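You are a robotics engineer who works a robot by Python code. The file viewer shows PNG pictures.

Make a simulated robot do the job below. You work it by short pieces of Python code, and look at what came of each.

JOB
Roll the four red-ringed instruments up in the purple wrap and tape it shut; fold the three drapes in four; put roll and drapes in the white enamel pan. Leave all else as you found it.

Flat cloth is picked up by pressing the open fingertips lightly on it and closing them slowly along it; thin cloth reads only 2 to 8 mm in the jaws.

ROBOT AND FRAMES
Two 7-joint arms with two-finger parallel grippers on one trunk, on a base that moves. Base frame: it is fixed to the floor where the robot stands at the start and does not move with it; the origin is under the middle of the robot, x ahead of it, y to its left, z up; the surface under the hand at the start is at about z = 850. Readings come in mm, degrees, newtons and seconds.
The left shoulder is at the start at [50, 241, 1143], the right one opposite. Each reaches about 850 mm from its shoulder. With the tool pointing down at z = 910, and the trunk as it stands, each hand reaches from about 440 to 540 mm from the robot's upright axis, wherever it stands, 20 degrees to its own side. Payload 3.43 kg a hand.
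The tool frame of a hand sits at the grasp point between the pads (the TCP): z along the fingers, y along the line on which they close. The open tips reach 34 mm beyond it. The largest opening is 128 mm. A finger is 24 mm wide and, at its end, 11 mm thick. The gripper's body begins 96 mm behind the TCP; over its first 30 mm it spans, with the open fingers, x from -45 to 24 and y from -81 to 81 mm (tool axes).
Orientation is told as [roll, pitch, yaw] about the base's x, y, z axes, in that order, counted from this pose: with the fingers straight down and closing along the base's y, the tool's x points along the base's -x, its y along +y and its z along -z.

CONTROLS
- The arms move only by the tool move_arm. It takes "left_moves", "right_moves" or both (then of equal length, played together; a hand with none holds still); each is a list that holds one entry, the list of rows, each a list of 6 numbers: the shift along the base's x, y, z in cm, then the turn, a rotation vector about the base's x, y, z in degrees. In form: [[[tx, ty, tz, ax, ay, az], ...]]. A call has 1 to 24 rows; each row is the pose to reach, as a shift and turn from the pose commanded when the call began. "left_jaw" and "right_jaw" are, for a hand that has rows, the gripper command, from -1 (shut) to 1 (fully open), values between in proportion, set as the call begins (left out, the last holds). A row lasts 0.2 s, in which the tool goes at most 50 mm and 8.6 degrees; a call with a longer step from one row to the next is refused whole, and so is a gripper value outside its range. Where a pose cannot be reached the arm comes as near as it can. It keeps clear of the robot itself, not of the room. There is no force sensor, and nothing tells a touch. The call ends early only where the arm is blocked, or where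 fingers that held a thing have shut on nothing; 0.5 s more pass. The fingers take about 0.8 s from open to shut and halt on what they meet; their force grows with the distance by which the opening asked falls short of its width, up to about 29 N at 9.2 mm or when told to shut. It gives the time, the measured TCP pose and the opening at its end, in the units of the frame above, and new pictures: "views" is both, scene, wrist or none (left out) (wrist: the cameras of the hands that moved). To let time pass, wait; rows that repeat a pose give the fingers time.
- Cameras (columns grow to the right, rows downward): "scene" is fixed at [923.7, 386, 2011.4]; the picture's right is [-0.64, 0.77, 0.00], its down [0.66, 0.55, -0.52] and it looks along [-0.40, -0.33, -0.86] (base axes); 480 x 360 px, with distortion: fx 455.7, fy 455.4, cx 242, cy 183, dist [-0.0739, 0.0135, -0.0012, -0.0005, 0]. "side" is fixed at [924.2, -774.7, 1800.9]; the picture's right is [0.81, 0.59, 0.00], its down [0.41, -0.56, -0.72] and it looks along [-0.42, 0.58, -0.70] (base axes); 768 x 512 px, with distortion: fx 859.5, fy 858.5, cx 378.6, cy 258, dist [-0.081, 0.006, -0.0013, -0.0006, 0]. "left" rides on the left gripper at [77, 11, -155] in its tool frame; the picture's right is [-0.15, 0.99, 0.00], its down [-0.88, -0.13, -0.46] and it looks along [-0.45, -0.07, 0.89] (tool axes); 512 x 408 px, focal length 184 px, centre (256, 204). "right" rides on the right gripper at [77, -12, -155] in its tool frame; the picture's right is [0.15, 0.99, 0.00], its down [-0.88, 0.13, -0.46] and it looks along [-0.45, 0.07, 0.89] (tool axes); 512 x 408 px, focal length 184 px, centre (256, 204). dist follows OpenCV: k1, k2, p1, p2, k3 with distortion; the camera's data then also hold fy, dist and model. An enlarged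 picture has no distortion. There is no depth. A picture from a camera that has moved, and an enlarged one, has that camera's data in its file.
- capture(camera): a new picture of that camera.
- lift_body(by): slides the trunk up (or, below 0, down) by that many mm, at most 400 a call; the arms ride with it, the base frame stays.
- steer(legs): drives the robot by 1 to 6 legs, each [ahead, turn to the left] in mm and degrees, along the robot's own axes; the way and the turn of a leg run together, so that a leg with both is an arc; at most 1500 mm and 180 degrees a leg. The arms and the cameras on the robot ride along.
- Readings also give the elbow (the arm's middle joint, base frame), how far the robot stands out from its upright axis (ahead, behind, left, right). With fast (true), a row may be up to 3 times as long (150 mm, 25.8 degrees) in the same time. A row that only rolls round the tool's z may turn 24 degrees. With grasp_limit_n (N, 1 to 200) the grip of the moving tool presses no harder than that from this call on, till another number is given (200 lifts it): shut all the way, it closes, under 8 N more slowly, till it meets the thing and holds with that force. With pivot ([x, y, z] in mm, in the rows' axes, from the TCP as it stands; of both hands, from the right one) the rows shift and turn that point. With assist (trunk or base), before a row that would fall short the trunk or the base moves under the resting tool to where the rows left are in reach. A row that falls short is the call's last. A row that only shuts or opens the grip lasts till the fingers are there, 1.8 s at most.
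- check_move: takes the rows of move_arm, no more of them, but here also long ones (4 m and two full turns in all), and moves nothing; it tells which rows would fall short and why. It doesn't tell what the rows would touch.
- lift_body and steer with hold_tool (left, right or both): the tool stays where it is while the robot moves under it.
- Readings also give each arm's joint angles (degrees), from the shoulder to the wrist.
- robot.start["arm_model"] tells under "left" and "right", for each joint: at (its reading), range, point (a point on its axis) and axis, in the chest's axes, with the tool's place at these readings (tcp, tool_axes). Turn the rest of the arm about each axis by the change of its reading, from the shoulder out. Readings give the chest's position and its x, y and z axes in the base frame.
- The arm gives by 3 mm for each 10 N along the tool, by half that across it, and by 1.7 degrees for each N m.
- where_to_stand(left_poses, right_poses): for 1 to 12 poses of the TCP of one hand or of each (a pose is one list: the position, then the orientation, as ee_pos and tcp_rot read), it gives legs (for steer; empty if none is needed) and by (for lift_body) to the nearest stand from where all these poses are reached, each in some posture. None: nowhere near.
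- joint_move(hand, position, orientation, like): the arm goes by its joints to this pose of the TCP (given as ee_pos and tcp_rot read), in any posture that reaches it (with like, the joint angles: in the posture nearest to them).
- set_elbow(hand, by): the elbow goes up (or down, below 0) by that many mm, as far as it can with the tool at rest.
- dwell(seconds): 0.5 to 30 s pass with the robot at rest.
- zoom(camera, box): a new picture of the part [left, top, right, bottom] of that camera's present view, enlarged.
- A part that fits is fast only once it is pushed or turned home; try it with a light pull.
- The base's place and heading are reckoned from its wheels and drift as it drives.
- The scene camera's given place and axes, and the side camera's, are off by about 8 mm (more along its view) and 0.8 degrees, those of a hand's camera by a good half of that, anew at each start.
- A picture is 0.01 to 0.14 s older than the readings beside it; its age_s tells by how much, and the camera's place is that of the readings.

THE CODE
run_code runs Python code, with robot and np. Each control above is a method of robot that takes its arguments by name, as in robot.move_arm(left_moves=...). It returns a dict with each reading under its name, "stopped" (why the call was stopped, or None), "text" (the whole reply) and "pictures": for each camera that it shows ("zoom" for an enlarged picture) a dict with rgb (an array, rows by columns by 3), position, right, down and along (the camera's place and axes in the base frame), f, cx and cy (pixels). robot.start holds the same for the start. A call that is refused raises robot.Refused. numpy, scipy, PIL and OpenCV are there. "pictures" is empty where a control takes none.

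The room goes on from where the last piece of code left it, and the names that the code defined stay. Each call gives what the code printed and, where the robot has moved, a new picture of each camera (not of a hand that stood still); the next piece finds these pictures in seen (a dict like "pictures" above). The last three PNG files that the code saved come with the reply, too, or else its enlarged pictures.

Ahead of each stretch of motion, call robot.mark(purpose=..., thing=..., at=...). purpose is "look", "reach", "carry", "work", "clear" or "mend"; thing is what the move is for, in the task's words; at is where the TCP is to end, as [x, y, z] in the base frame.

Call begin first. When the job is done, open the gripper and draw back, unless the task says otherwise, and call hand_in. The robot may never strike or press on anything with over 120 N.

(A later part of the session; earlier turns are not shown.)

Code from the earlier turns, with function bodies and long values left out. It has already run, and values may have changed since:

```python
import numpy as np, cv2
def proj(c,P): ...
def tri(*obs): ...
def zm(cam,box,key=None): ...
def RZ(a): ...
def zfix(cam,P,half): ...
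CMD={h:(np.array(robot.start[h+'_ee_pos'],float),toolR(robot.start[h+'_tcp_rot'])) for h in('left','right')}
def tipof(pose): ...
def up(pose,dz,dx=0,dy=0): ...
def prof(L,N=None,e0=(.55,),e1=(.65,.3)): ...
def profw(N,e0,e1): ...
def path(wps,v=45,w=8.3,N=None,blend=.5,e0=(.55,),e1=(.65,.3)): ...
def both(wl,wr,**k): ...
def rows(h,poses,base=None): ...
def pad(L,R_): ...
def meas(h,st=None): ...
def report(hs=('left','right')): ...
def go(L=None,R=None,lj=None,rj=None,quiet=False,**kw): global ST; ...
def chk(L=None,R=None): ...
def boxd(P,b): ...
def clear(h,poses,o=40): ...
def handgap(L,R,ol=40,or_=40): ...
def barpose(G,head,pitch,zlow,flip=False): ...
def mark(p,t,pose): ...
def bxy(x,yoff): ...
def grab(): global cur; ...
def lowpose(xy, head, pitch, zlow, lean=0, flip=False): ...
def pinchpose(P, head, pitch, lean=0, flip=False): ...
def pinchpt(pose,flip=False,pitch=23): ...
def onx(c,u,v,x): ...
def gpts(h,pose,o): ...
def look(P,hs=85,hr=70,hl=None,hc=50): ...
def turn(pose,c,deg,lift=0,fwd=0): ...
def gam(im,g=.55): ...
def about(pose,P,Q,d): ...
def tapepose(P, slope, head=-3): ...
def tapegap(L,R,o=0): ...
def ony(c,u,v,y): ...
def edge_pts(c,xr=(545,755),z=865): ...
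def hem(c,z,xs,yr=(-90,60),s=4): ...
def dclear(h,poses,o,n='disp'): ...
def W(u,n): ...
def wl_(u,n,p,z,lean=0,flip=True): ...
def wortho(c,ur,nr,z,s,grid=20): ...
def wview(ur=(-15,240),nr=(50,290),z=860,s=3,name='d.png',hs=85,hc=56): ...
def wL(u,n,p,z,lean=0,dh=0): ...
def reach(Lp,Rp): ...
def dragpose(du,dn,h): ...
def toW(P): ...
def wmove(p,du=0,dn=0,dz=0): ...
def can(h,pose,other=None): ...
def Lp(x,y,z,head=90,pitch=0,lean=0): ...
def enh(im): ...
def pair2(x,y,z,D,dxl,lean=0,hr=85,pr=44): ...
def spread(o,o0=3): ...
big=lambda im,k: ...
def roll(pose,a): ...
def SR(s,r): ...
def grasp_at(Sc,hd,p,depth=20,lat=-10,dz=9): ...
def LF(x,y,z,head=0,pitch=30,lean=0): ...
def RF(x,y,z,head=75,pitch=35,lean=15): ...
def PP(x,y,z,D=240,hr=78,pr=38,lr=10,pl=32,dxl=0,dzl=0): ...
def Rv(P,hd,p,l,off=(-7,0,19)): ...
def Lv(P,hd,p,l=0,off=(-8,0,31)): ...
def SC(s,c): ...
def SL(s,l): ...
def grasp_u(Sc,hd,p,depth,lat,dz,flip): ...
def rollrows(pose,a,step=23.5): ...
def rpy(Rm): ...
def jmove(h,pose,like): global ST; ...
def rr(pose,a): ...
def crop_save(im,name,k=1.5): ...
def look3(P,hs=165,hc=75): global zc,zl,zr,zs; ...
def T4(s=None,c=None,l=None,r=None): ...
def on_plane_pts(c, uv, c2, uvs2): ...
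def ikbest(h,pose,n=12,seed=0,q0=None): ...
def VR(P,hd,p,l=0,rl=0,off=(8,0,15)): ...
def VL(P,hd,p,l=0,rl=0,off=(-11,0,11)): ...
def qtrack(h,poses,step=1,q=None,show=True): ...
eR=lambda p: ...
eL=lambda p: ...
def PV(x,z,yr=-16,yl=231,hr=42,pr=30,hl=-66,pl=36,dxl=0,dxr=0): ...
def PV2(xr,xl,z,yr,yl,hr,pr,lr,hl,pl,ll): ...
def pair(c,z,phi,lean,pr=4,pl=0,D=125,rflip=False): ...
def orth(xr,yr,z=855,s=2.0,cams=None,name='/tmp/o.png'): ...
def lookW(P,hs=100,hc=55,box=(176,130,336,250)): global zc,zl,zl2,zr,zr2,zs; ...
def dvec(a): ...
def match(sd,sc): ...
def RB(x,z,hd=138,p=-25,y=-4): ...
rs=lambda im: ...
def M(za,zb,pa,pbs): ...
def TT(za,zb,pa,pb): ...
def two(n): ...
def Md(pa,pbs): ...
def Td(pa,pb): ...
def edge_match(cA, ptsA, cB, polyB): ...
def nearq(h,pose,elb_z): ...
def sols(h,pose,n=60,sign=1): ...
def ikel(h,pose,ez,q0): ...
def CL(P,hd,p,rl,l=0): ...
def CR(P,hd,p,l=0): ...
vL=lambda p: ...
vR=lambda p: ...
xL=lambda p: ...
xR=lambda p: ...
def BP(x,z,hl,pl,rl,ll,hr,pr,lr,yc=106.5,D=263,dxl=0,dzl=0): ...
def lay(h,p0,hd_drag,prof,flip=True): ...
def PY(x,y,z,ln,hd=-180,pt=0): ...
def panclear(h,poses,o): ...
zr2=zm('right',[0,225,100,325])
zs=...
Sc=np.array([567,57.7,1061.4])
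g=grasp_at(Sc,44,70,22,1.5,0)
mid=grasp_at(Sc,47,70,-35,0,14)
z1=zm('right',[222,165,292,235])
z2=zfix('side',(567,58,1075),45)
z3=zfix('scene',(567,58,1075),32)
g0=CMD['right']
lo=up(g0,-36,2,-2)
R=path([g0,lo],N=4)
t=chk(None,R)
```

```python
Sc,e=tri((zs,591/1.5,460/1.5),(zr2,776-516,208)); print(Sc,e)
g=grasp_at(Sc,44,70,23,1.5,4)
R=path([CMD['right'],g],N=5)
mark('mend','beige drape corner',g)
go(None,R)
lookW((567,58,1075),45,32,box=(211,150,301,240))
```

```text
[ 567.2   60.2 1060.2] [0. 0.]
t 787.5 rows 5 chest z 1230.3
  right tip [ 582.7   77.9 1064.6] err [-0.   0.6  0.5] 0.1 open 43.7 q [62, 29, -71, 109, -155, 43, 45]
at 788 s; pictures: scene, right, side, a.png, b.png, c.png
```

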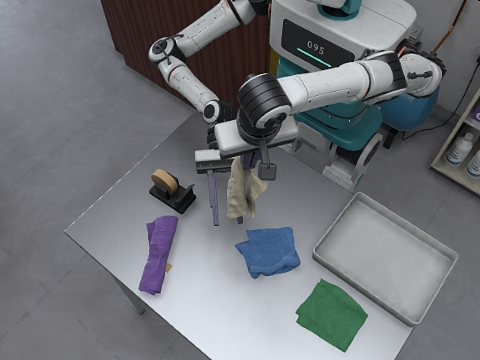

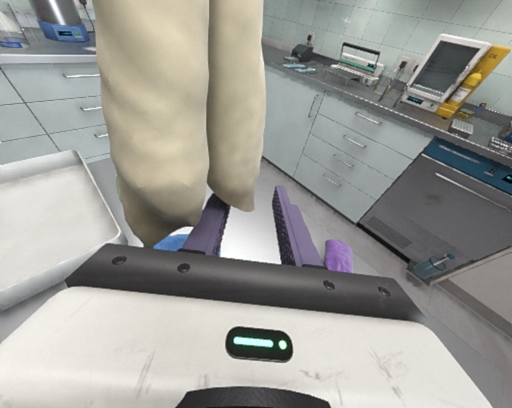

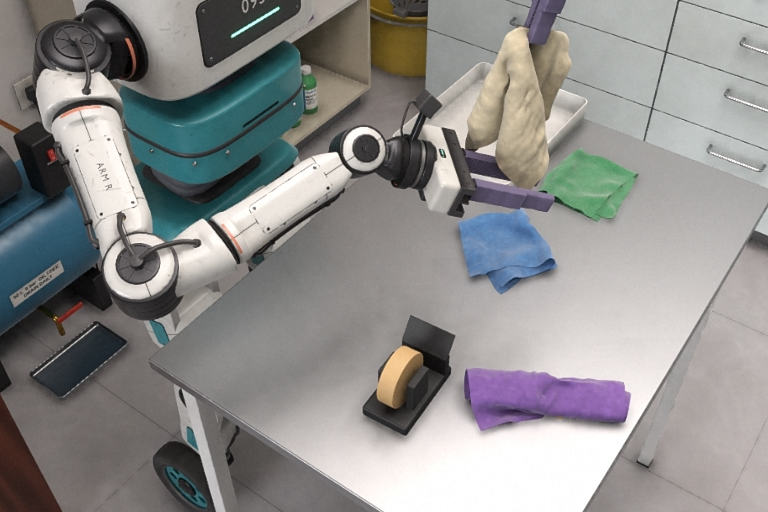

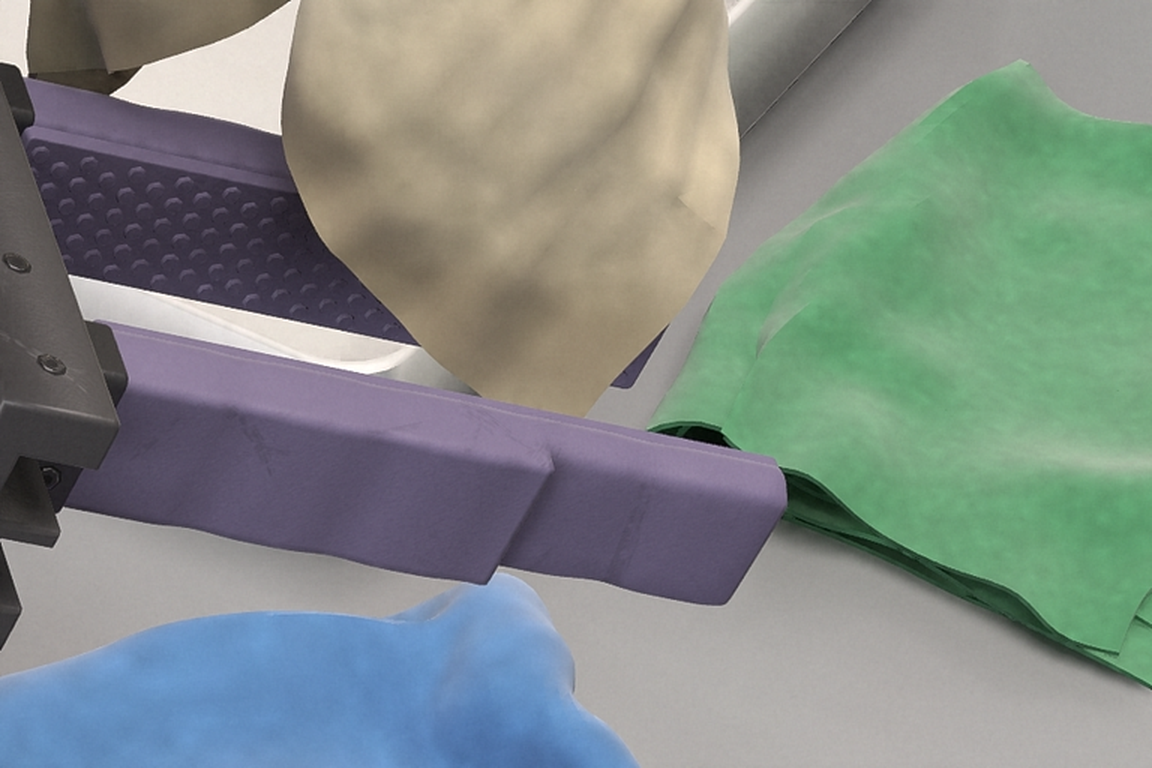

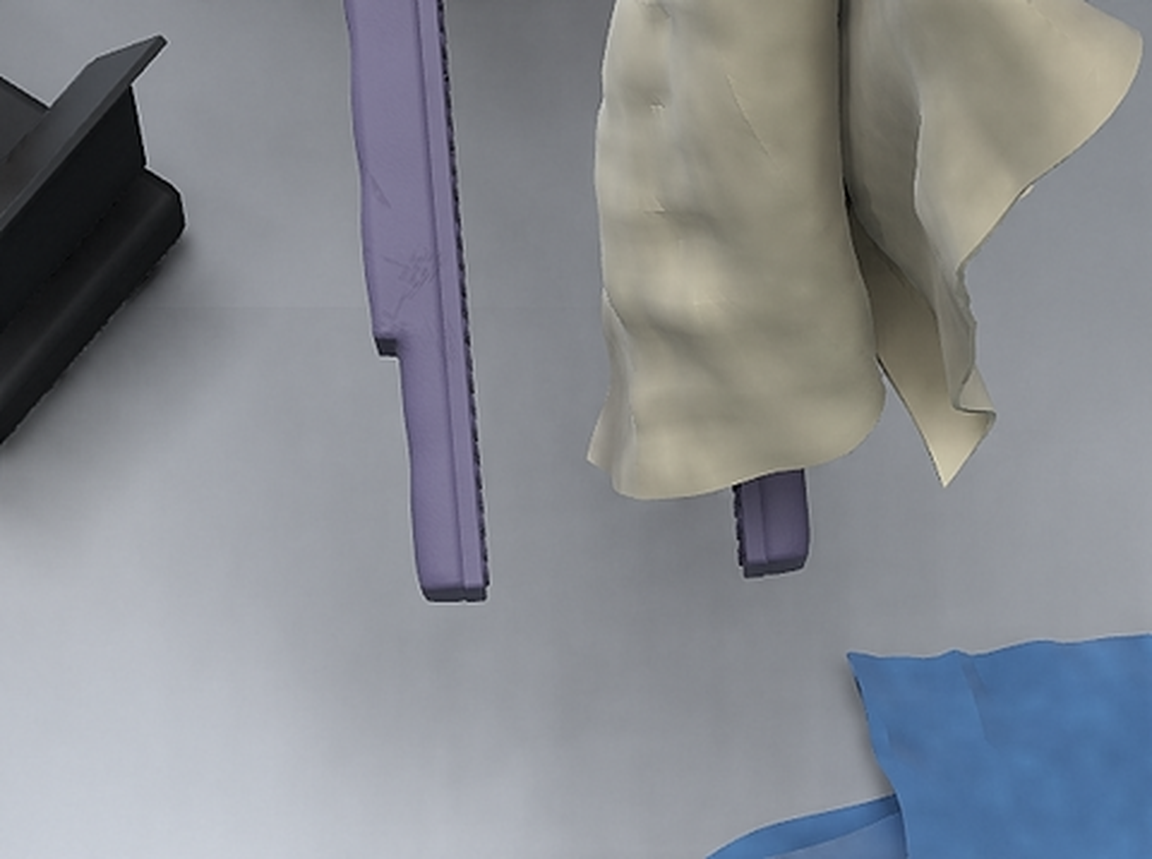

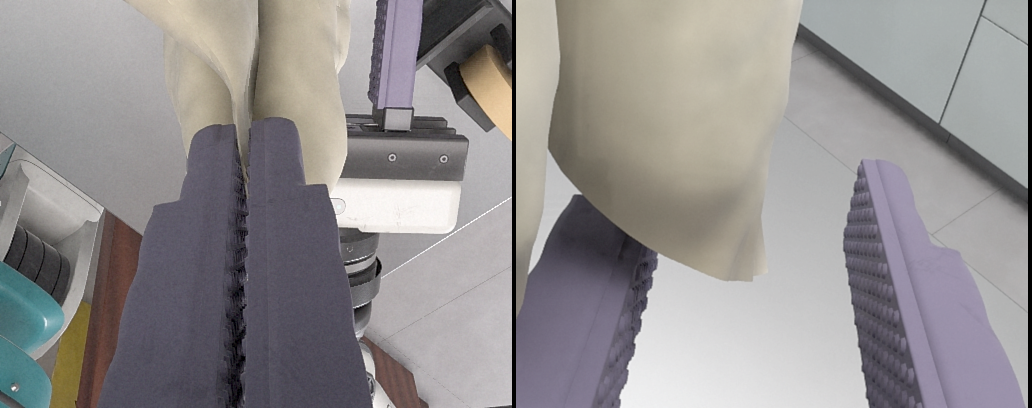

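```python
go(None,[CMD['right']],rj=0,grasp_limit_n=18)
lookW((567,58,1075),45,32,box=(211,150,301,240))
```

```text
t 789.7 rows 1 chest z 1230.3
  right tip [ 582.5   78.  1065. ] err [-0.1  0.7  0.9] 0.2 open 1.9 q [62, 29, -71, 109, -155, 43, 45]
at 790 s; pictures: scene, right, side, a.png, b.png, c.png
```

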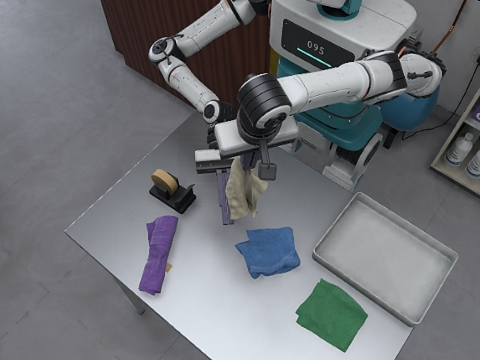

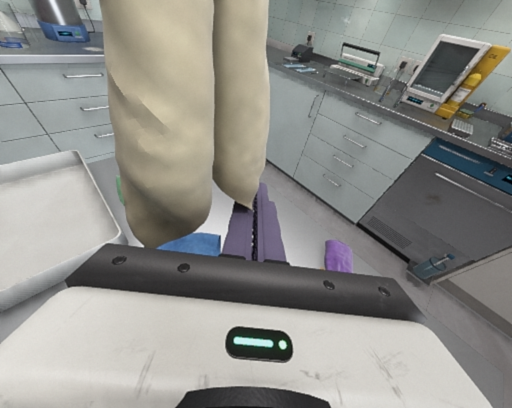

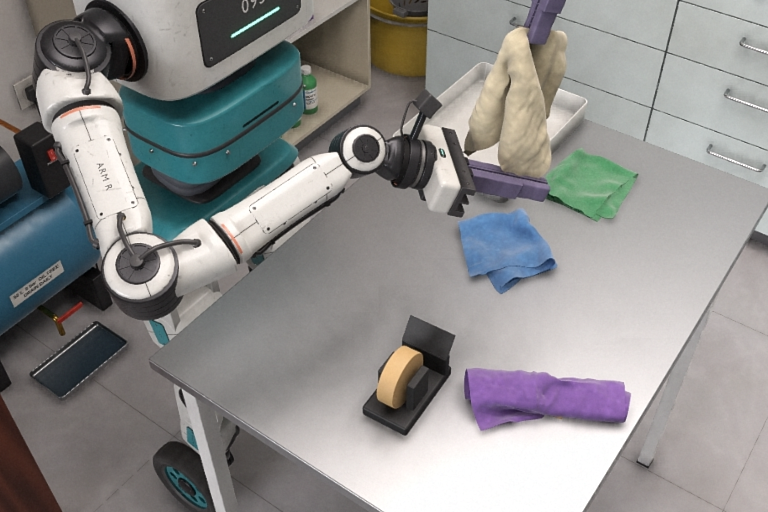

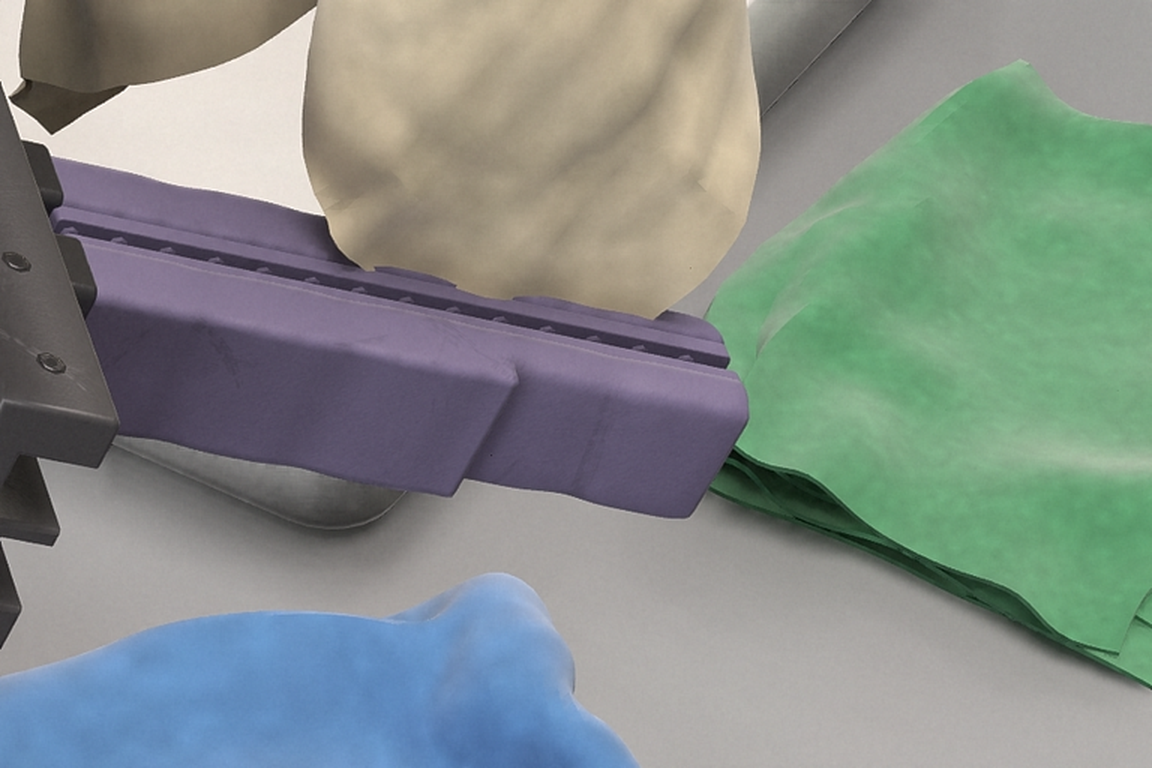

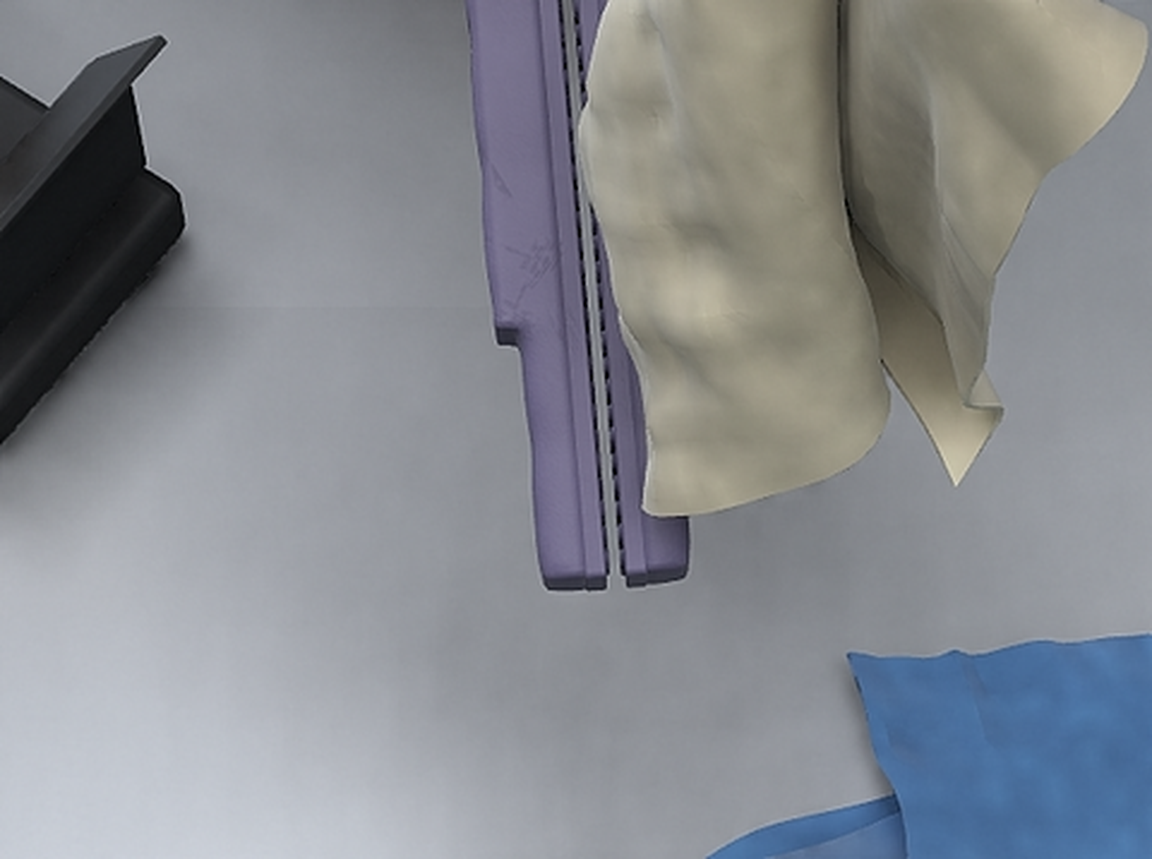

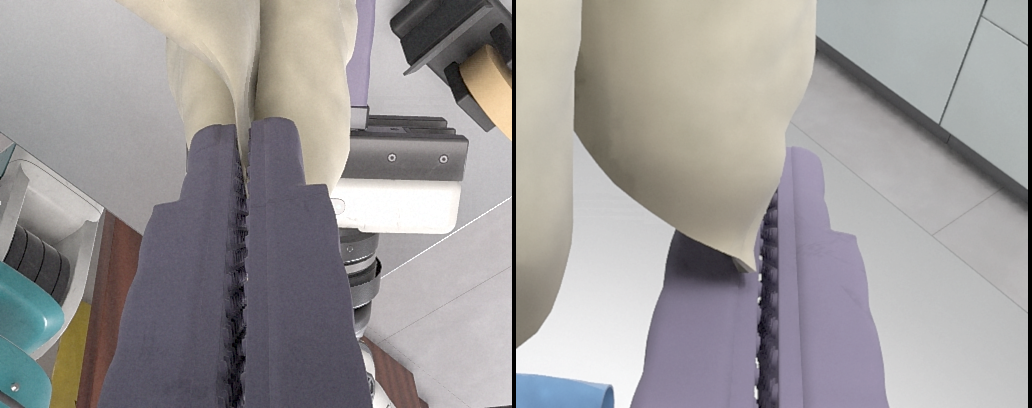

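```python
wr=[CMD['right'],RF(605,35,1120,46,68,0),RF(610,-5,1215,48,62,0)]
wl=[CMD['left'],LF(525,110,1240,50,-10)]
L,R=both(wl,wr,v=25)
t=chk(L,R); qtrack('right',R,4); qtrack('left',L,8); handgap(L,R,10,10)
print([round(float(np.linalg.norm(tipof(a)-tipof(b)))) for a,b in zip(L,R)])
if 'every row' in t:
    mark('mend','beige drape corner',R[-1])
    go(L,R)
    lookW((570,40,1170),120,60)
```

```text
chk 9 every row is in reach
   [64, 31, -71, 109, -151, 42, 44] 0.0 0.0 [301.0, -384.0, 1115.0]
   [80, 38, -72, 106, -122, 42, 30] 0.0 0.0 [303.0, -418.0, 1193.0]
   [90, 39, -70, 101, -102, 50, 18] 0.2 0.0 [302.0, -422.0, 1237.0]
   [90, 39, -70, 101, -102, 50, 18] 0.2 0.0 [302.0, -422.0, 1237.0]
   [130, -2, -144, 25, -12, 112, 77] 1.2 0.5 [297.0, 220.0, 1416.0]
   [136, 3, -144, 42, -17, 103, 73] 0.0 0.0 [279.0, 244.0, 1439.0]
   [136, 3, -144, 42, -17, 103, 73] 0.0 0.0 [279.0, 244.0, 1439.0]
handgap (np.float64(99.4), 1, 'fing', 'cam')
[203, 188, 174, 162, 151, 144, 142, 144, 145]
t 792.3 rows 9 chest z 1230.3
  left tip [ 525.1  109.9 1240.1] err [ 0.1 -0.   0.1] 0.1 open 2.2 q [131, 7, -127, 42, -32, 105, 79]
  right tip [ 609.7   -5.1 1215.5] err [-0.4 -0.1  0.4] 0.5 open 1.9 q [90, 39, -69, 101, -103, 50, 18]
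at 793 s; pictures: scene, right, left, side, a.png, b.png, c.png
```

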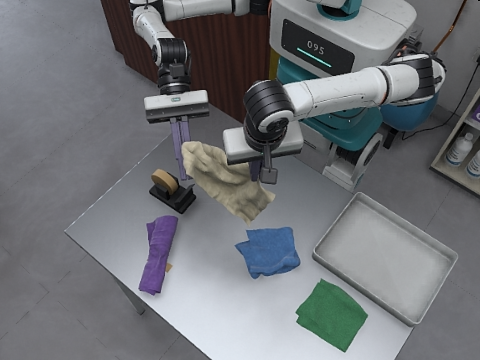

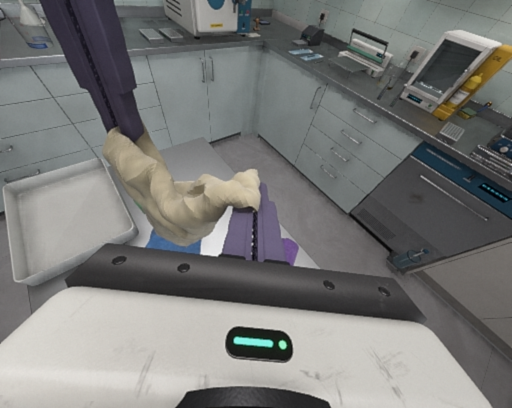

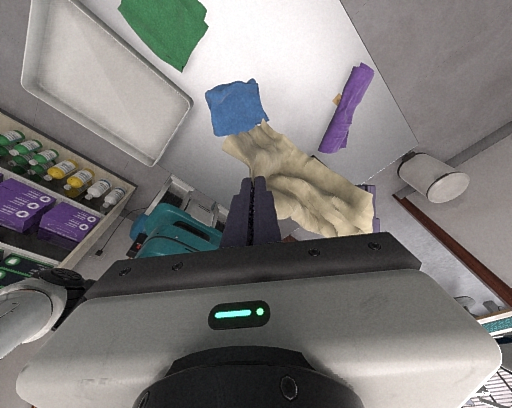

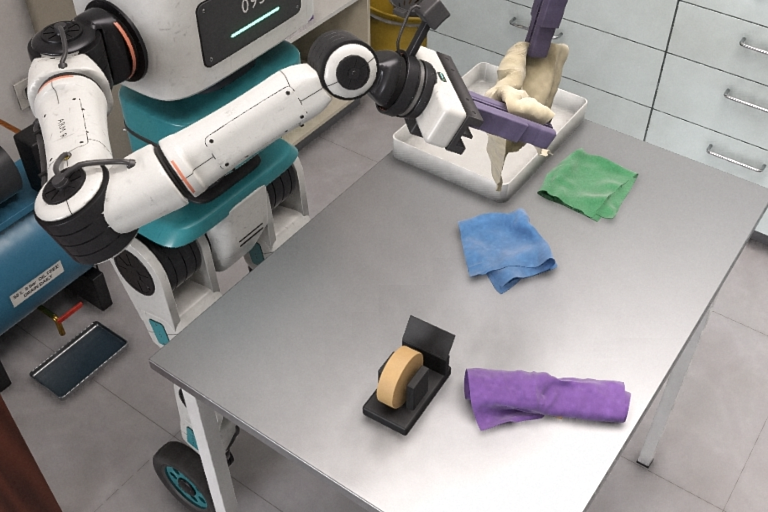

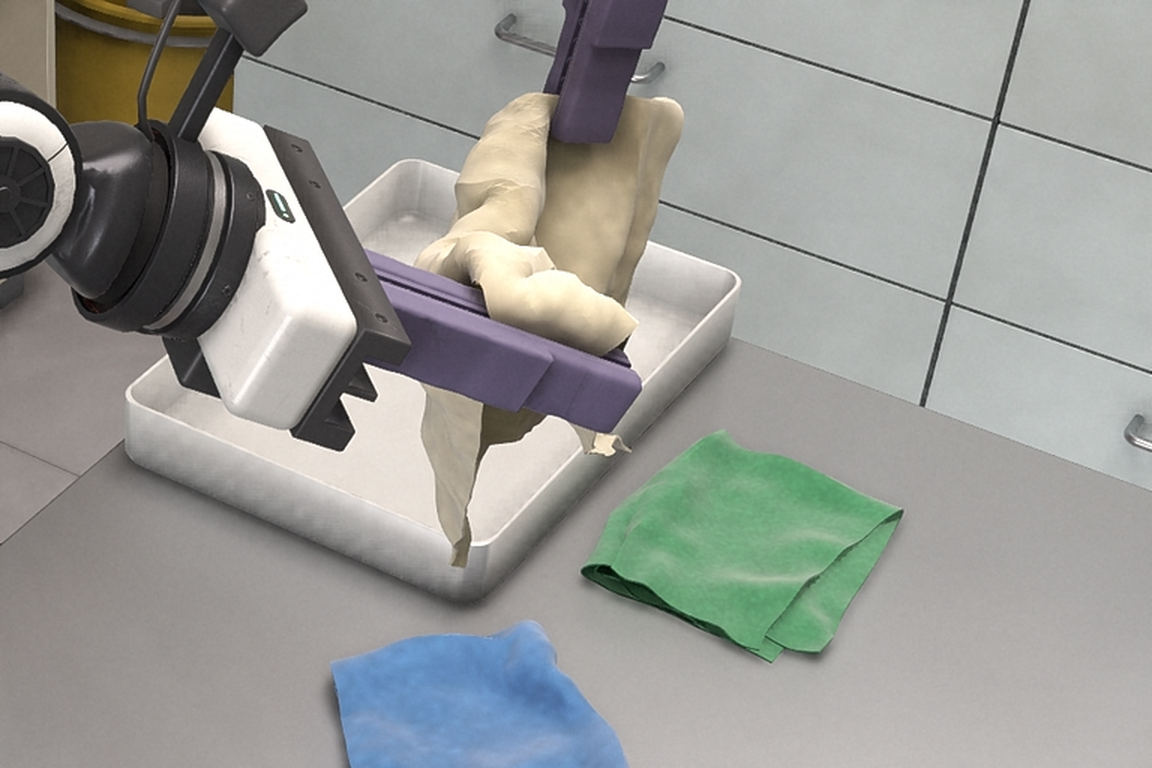

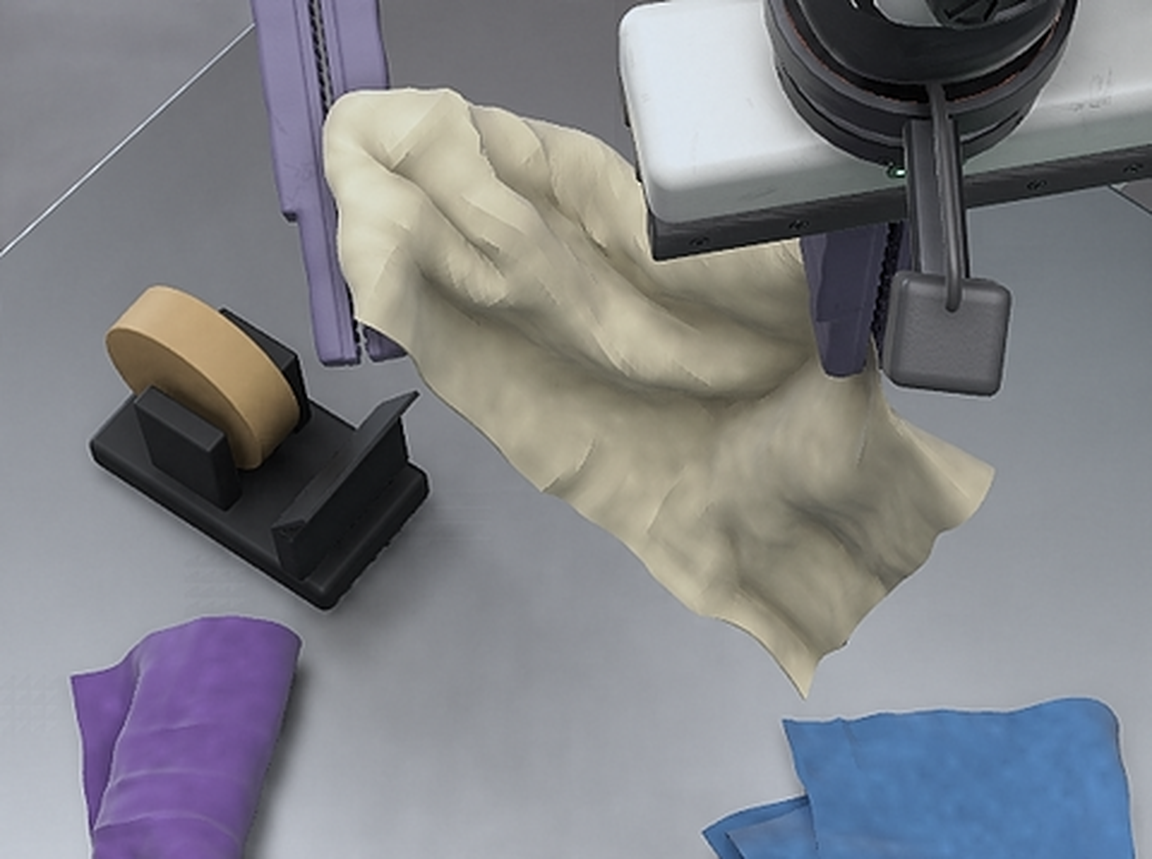

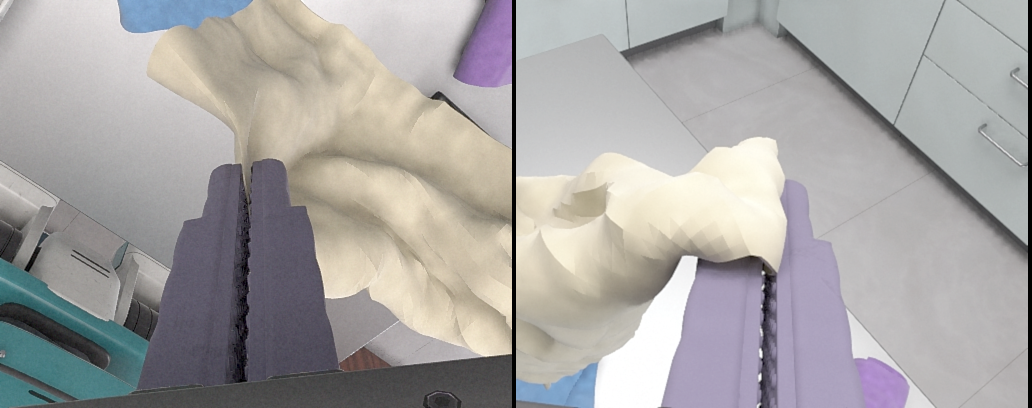

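```python
wr=[CMD['right'],RF(615,-20,1308,48,60,0)]
wl=[CMD['left'],LF(535,95,1275,50,8)]
L,R=both(wl,wr,v=28)
t=chk(L,R); qtrack('right',R,8); qtrack('left',L,8); handgap(L,R,10,10)
if 'every row' in t:
    mark('mend','beige drape',R[-1])
    go(L,R)
    mark('clear','beige drape',L[-1])
    go([CMD['left']],None,lj=56)
    robot.dwell(seconds=1.0)
    look3((580,20,1090),190,90)
```

```text
chk 5 every row is in reach
   [92, 39, -69, 99, -100, 52, 17] 0.0 0.0 [304.0, -420.0, 1244.0]
   [101, 35, -65, 89, -91, 62, 11] 0.2 0.0 [309.0, -403.0, 1287.0]
   [132, 6, -127, 42, -33, 105, 80] 0.1 0.0 [287.0, 257.0, 1429.0]
   [138, -2, -130, 42, -39, 104, 82] 0.0 0.0 [267.0, 216.0, 1450.0]
handgap (np.float64(73.3), 4, 'body', 'fing')
t 794.6 rows 5 chest z 1230.3
  left tip [ 534.8   95.4 1275.3] err [-0.3  0.4  0.3] 0.2 open 2.2 q [138, -1, -129, 43, -40, 103, 82]
  right tip [ 614.5  -19.7 1308.3] err [-0.6  0.3  0.2] 0.3 open 1.9 q [100, 35, -64, 89, -92, 62, 11]
t 796.0 rows 1 chest z 1230.3
  left tip [ 534.9   95.4 1275.1] err [-0.2  0.4  0.1] 0.2 open 56.2 q [138, -1, -129, 43, -40, 103, 82]
at 801 s; pictures: scene, right, left, side, a.png, b.png, c.png
```

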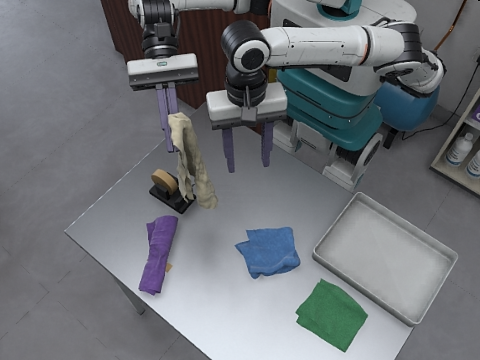

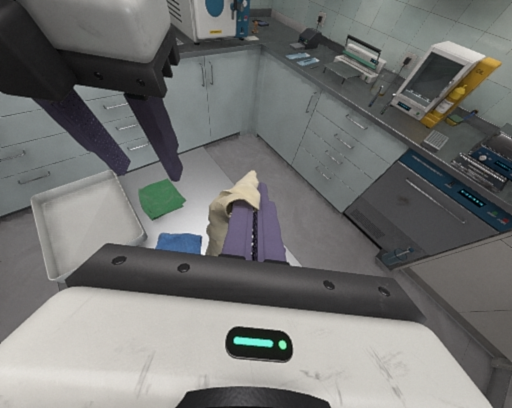

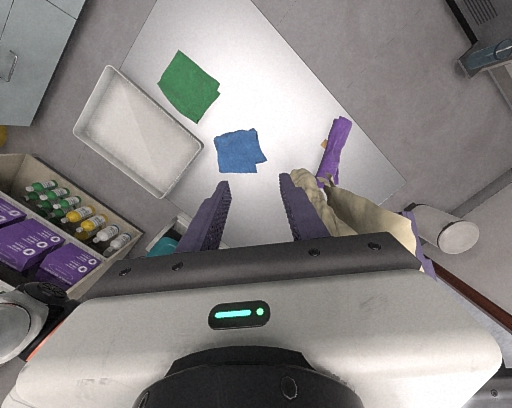

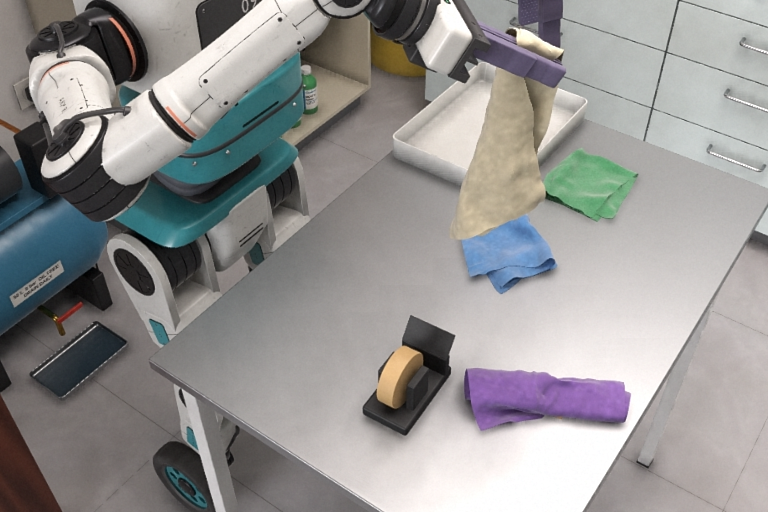

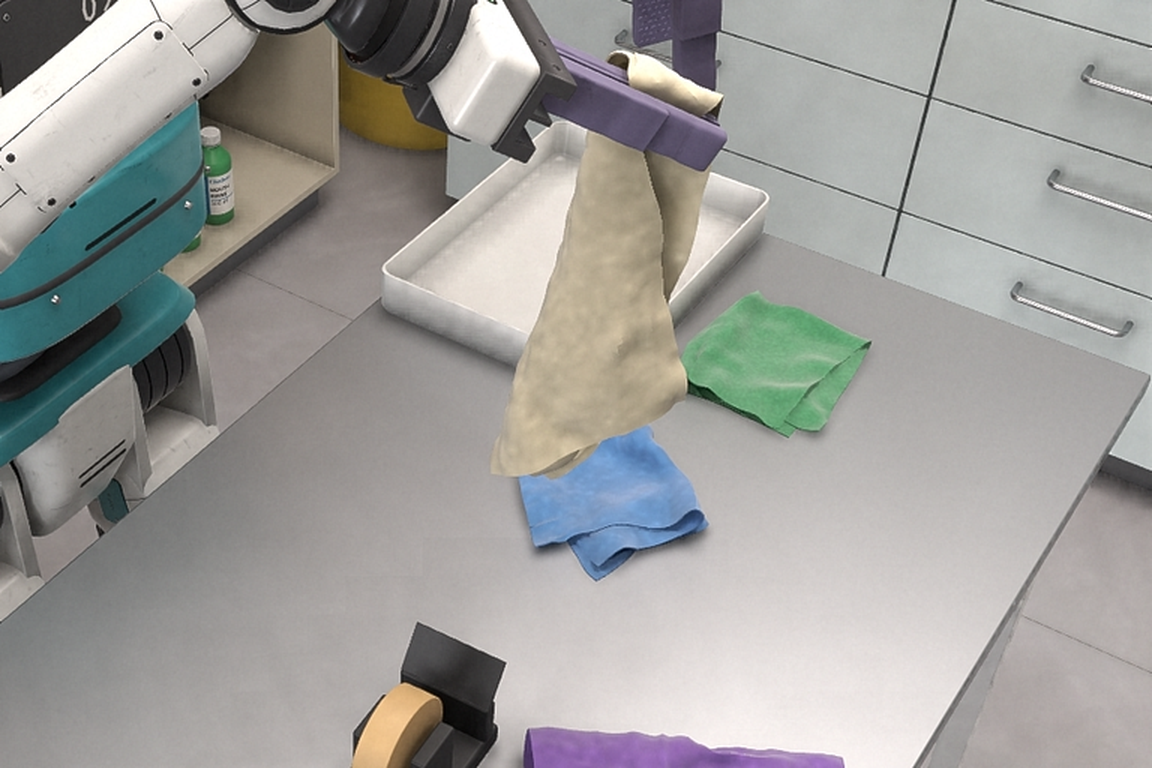

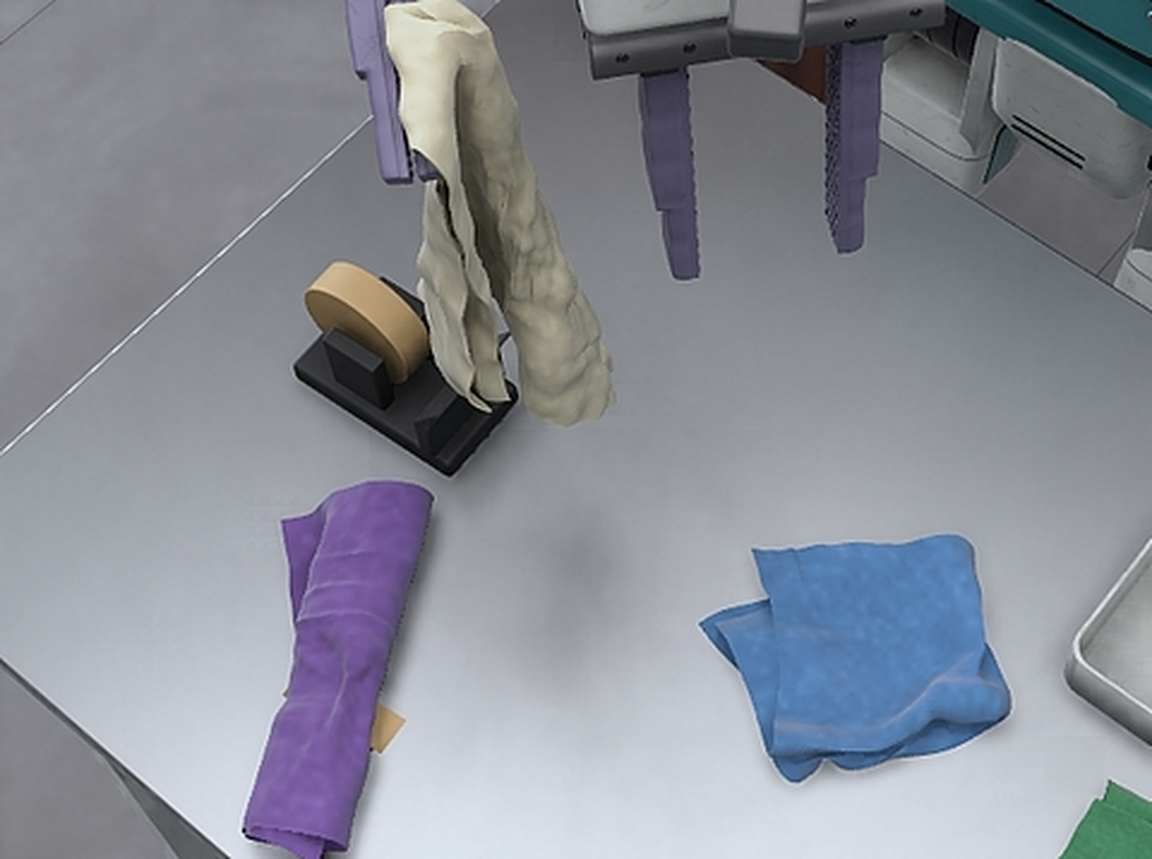

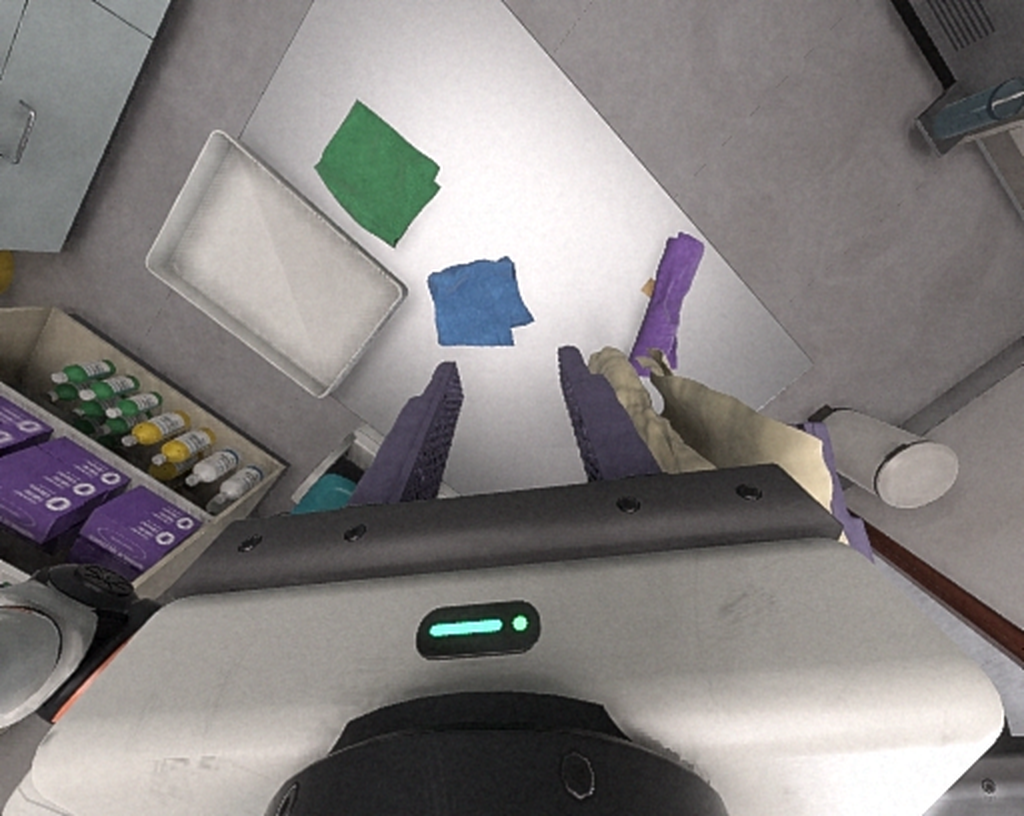

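```python
grab(); zs=zfix('side',(590,-15,1130),125); zc=zfix('scene',(590,-15,1130),50); zl2=zm('left',[280,140,440,268])
crop_save(gam(zs['rgb'],.9),'/tmp/a.png',1.5); crop_save(gam(zc['rgb'],.8),'/tmp/b.png',2.4); crop_save(gam(zl2['rgb'],.8),'/tmp/c.png',2)
for z in (1300,1200,1100,1000,900):
    P=np.array([590,-10,z],float); print(z,(proj(zs,P)*1.5).round(),(proj(zc,P)*2.4).round(),(proj(zl2,P)*2).round())
```

```text
1300 [[631.  16.]] [[531.  68.]] [[569. 528.]]
1200 [[598. 242.]] [[573. 305.]] [[336. 352.]]
1100 [[568. 439.]] [[608. 503.]] [[220. 264.]]
1000 [[543. 611.]] [[637. 671.]] [[150. 212.]]
900 [[520. 764.]] [[663. 815.]] [[104. 177.]]
at 804 s; pictures: a.png, b.png, c.png
```

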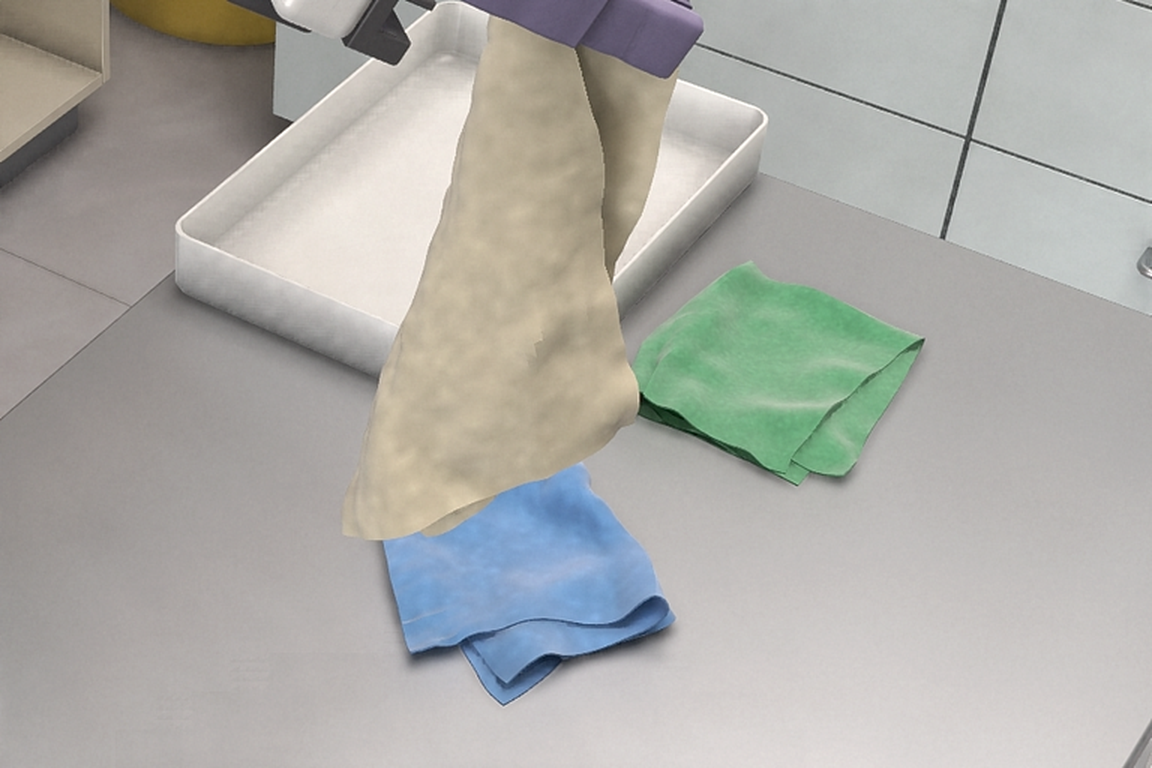

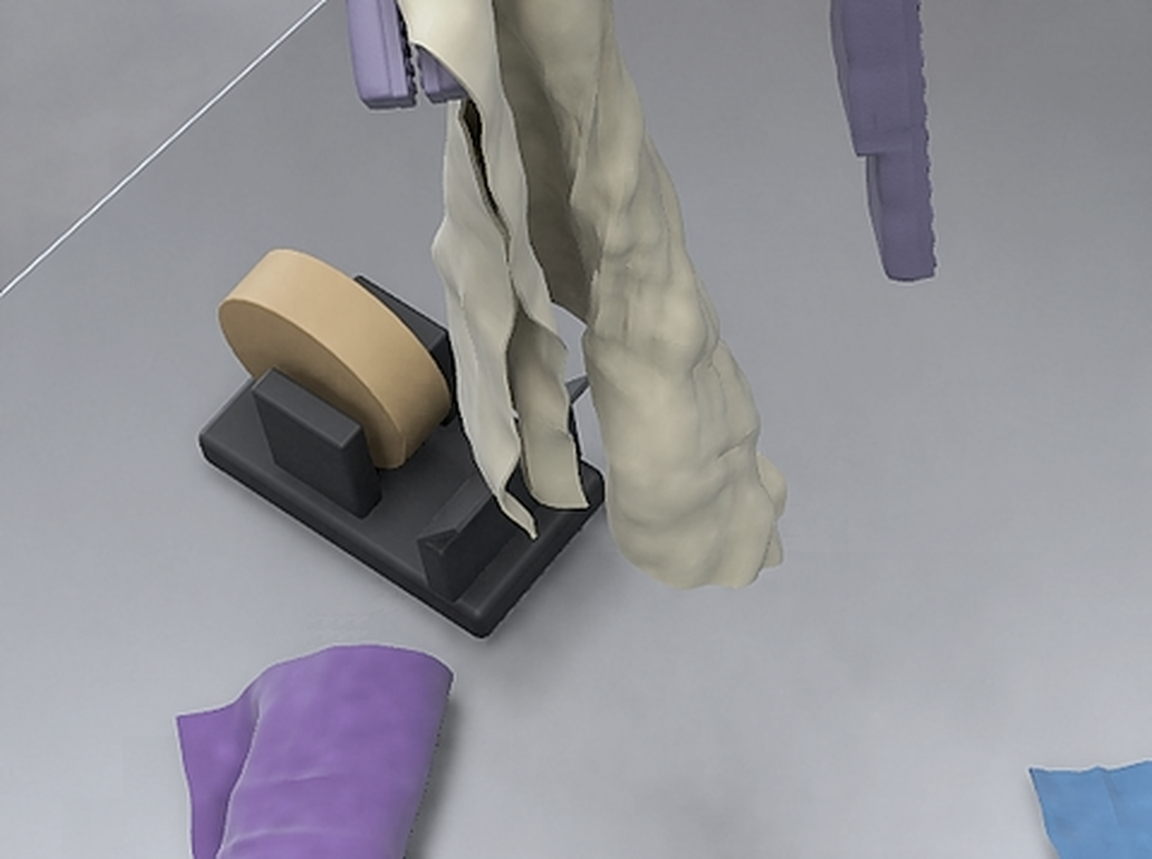

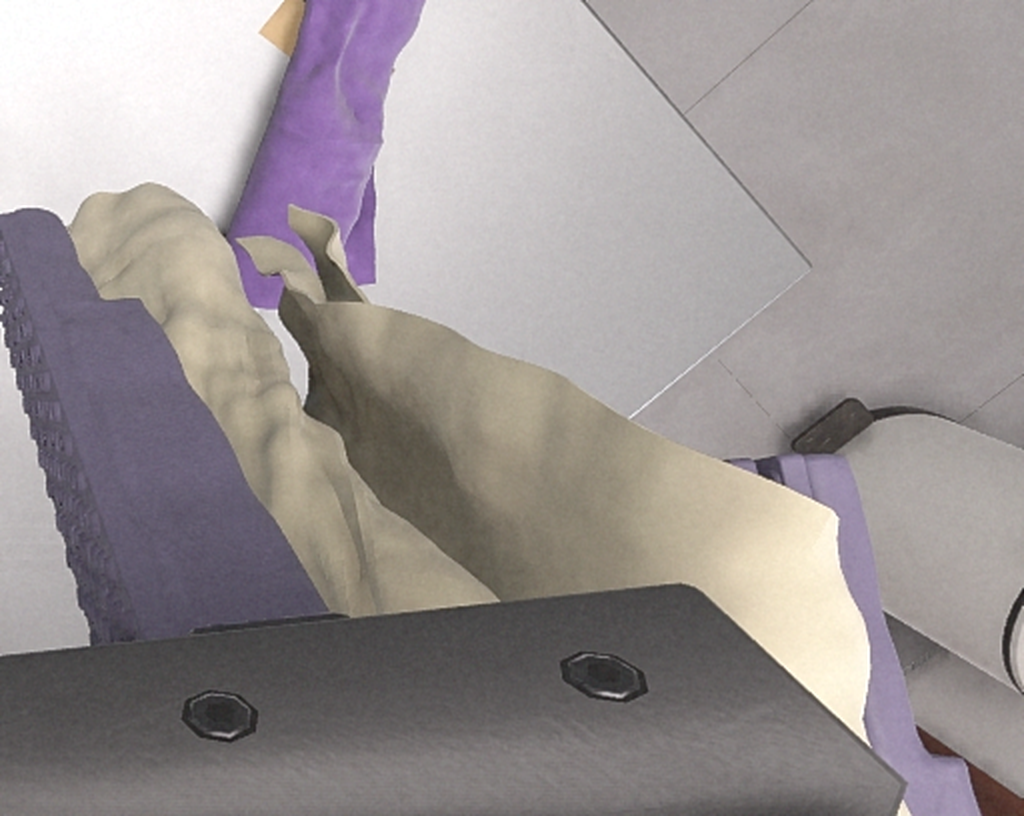

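```python
for a,b in (((535,540),(290,205)),((587,505),(238,240)),((535,540),(238,240)),((587,505),(290,205))):
    print(a,b,tri((zc,a[0]/2.4,a[1]/2.4),(zl2,b[0]/2,b[1]/2)))
print('bottom',tri((zs,345/1.5,535/1.5),(zc,785/2.4,495/2.4)),tri((zs,345/1.5,535/1.5),(zc,780/2.4,562/2.4)),tri((zs,430/1.5,535/1.5),(zc,780/2.4,562/2.4)))
print('bulge',tri((zs,638/1.5,415/1.5),(zc,535/2.4,540/2.4)))
z1=zm('right',[195,150,305,260]); z2=zfix('side',(595,-35,1310),50); z3=zfix('scene',(600,-25,1290),34)
crop_save(gam(z1['rgb'],.9),'/tmp/a.png',2); crop_save(gam(z2['rgb'],.9),'/tmp/b.png',1.5); crop_save(gam(z3['rgb'],.8),'/tmp/c.png',2.2)
```

```text
(535, 540) (290, 205) (array([ 616. ,   -8.1, 1116.9]), array([1.9, 1.9]))
(587, 505) (238, 240) (array([ 598.6,   -5.6, 1114. ]), array([2.1, 2.1]))
(535, 540) (238, 240) (array([ 601.8,  -22.7, 1076. ]), array([5.3, 5.3]))
(587, 505) (290, 205) (array([ 611.7,    7.2, 1150.2]), array([0.8, 0.8]))
bottom (array([504.3, -18.8, 996.4]), array([12.1, 12.1])) (array([509.2, -11.5, 986.5]), array([21.2, 21.2])) (array([ 5.3190e+02, -1.0000e+00,  1.0031e+03]), array([5.7, 5.7]))
bulge (array([ 617.8,   -7.2, 1123.9]), array([0.6, 0.6]))
at 804 s; pictures: a.png, b.png, c.png
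```

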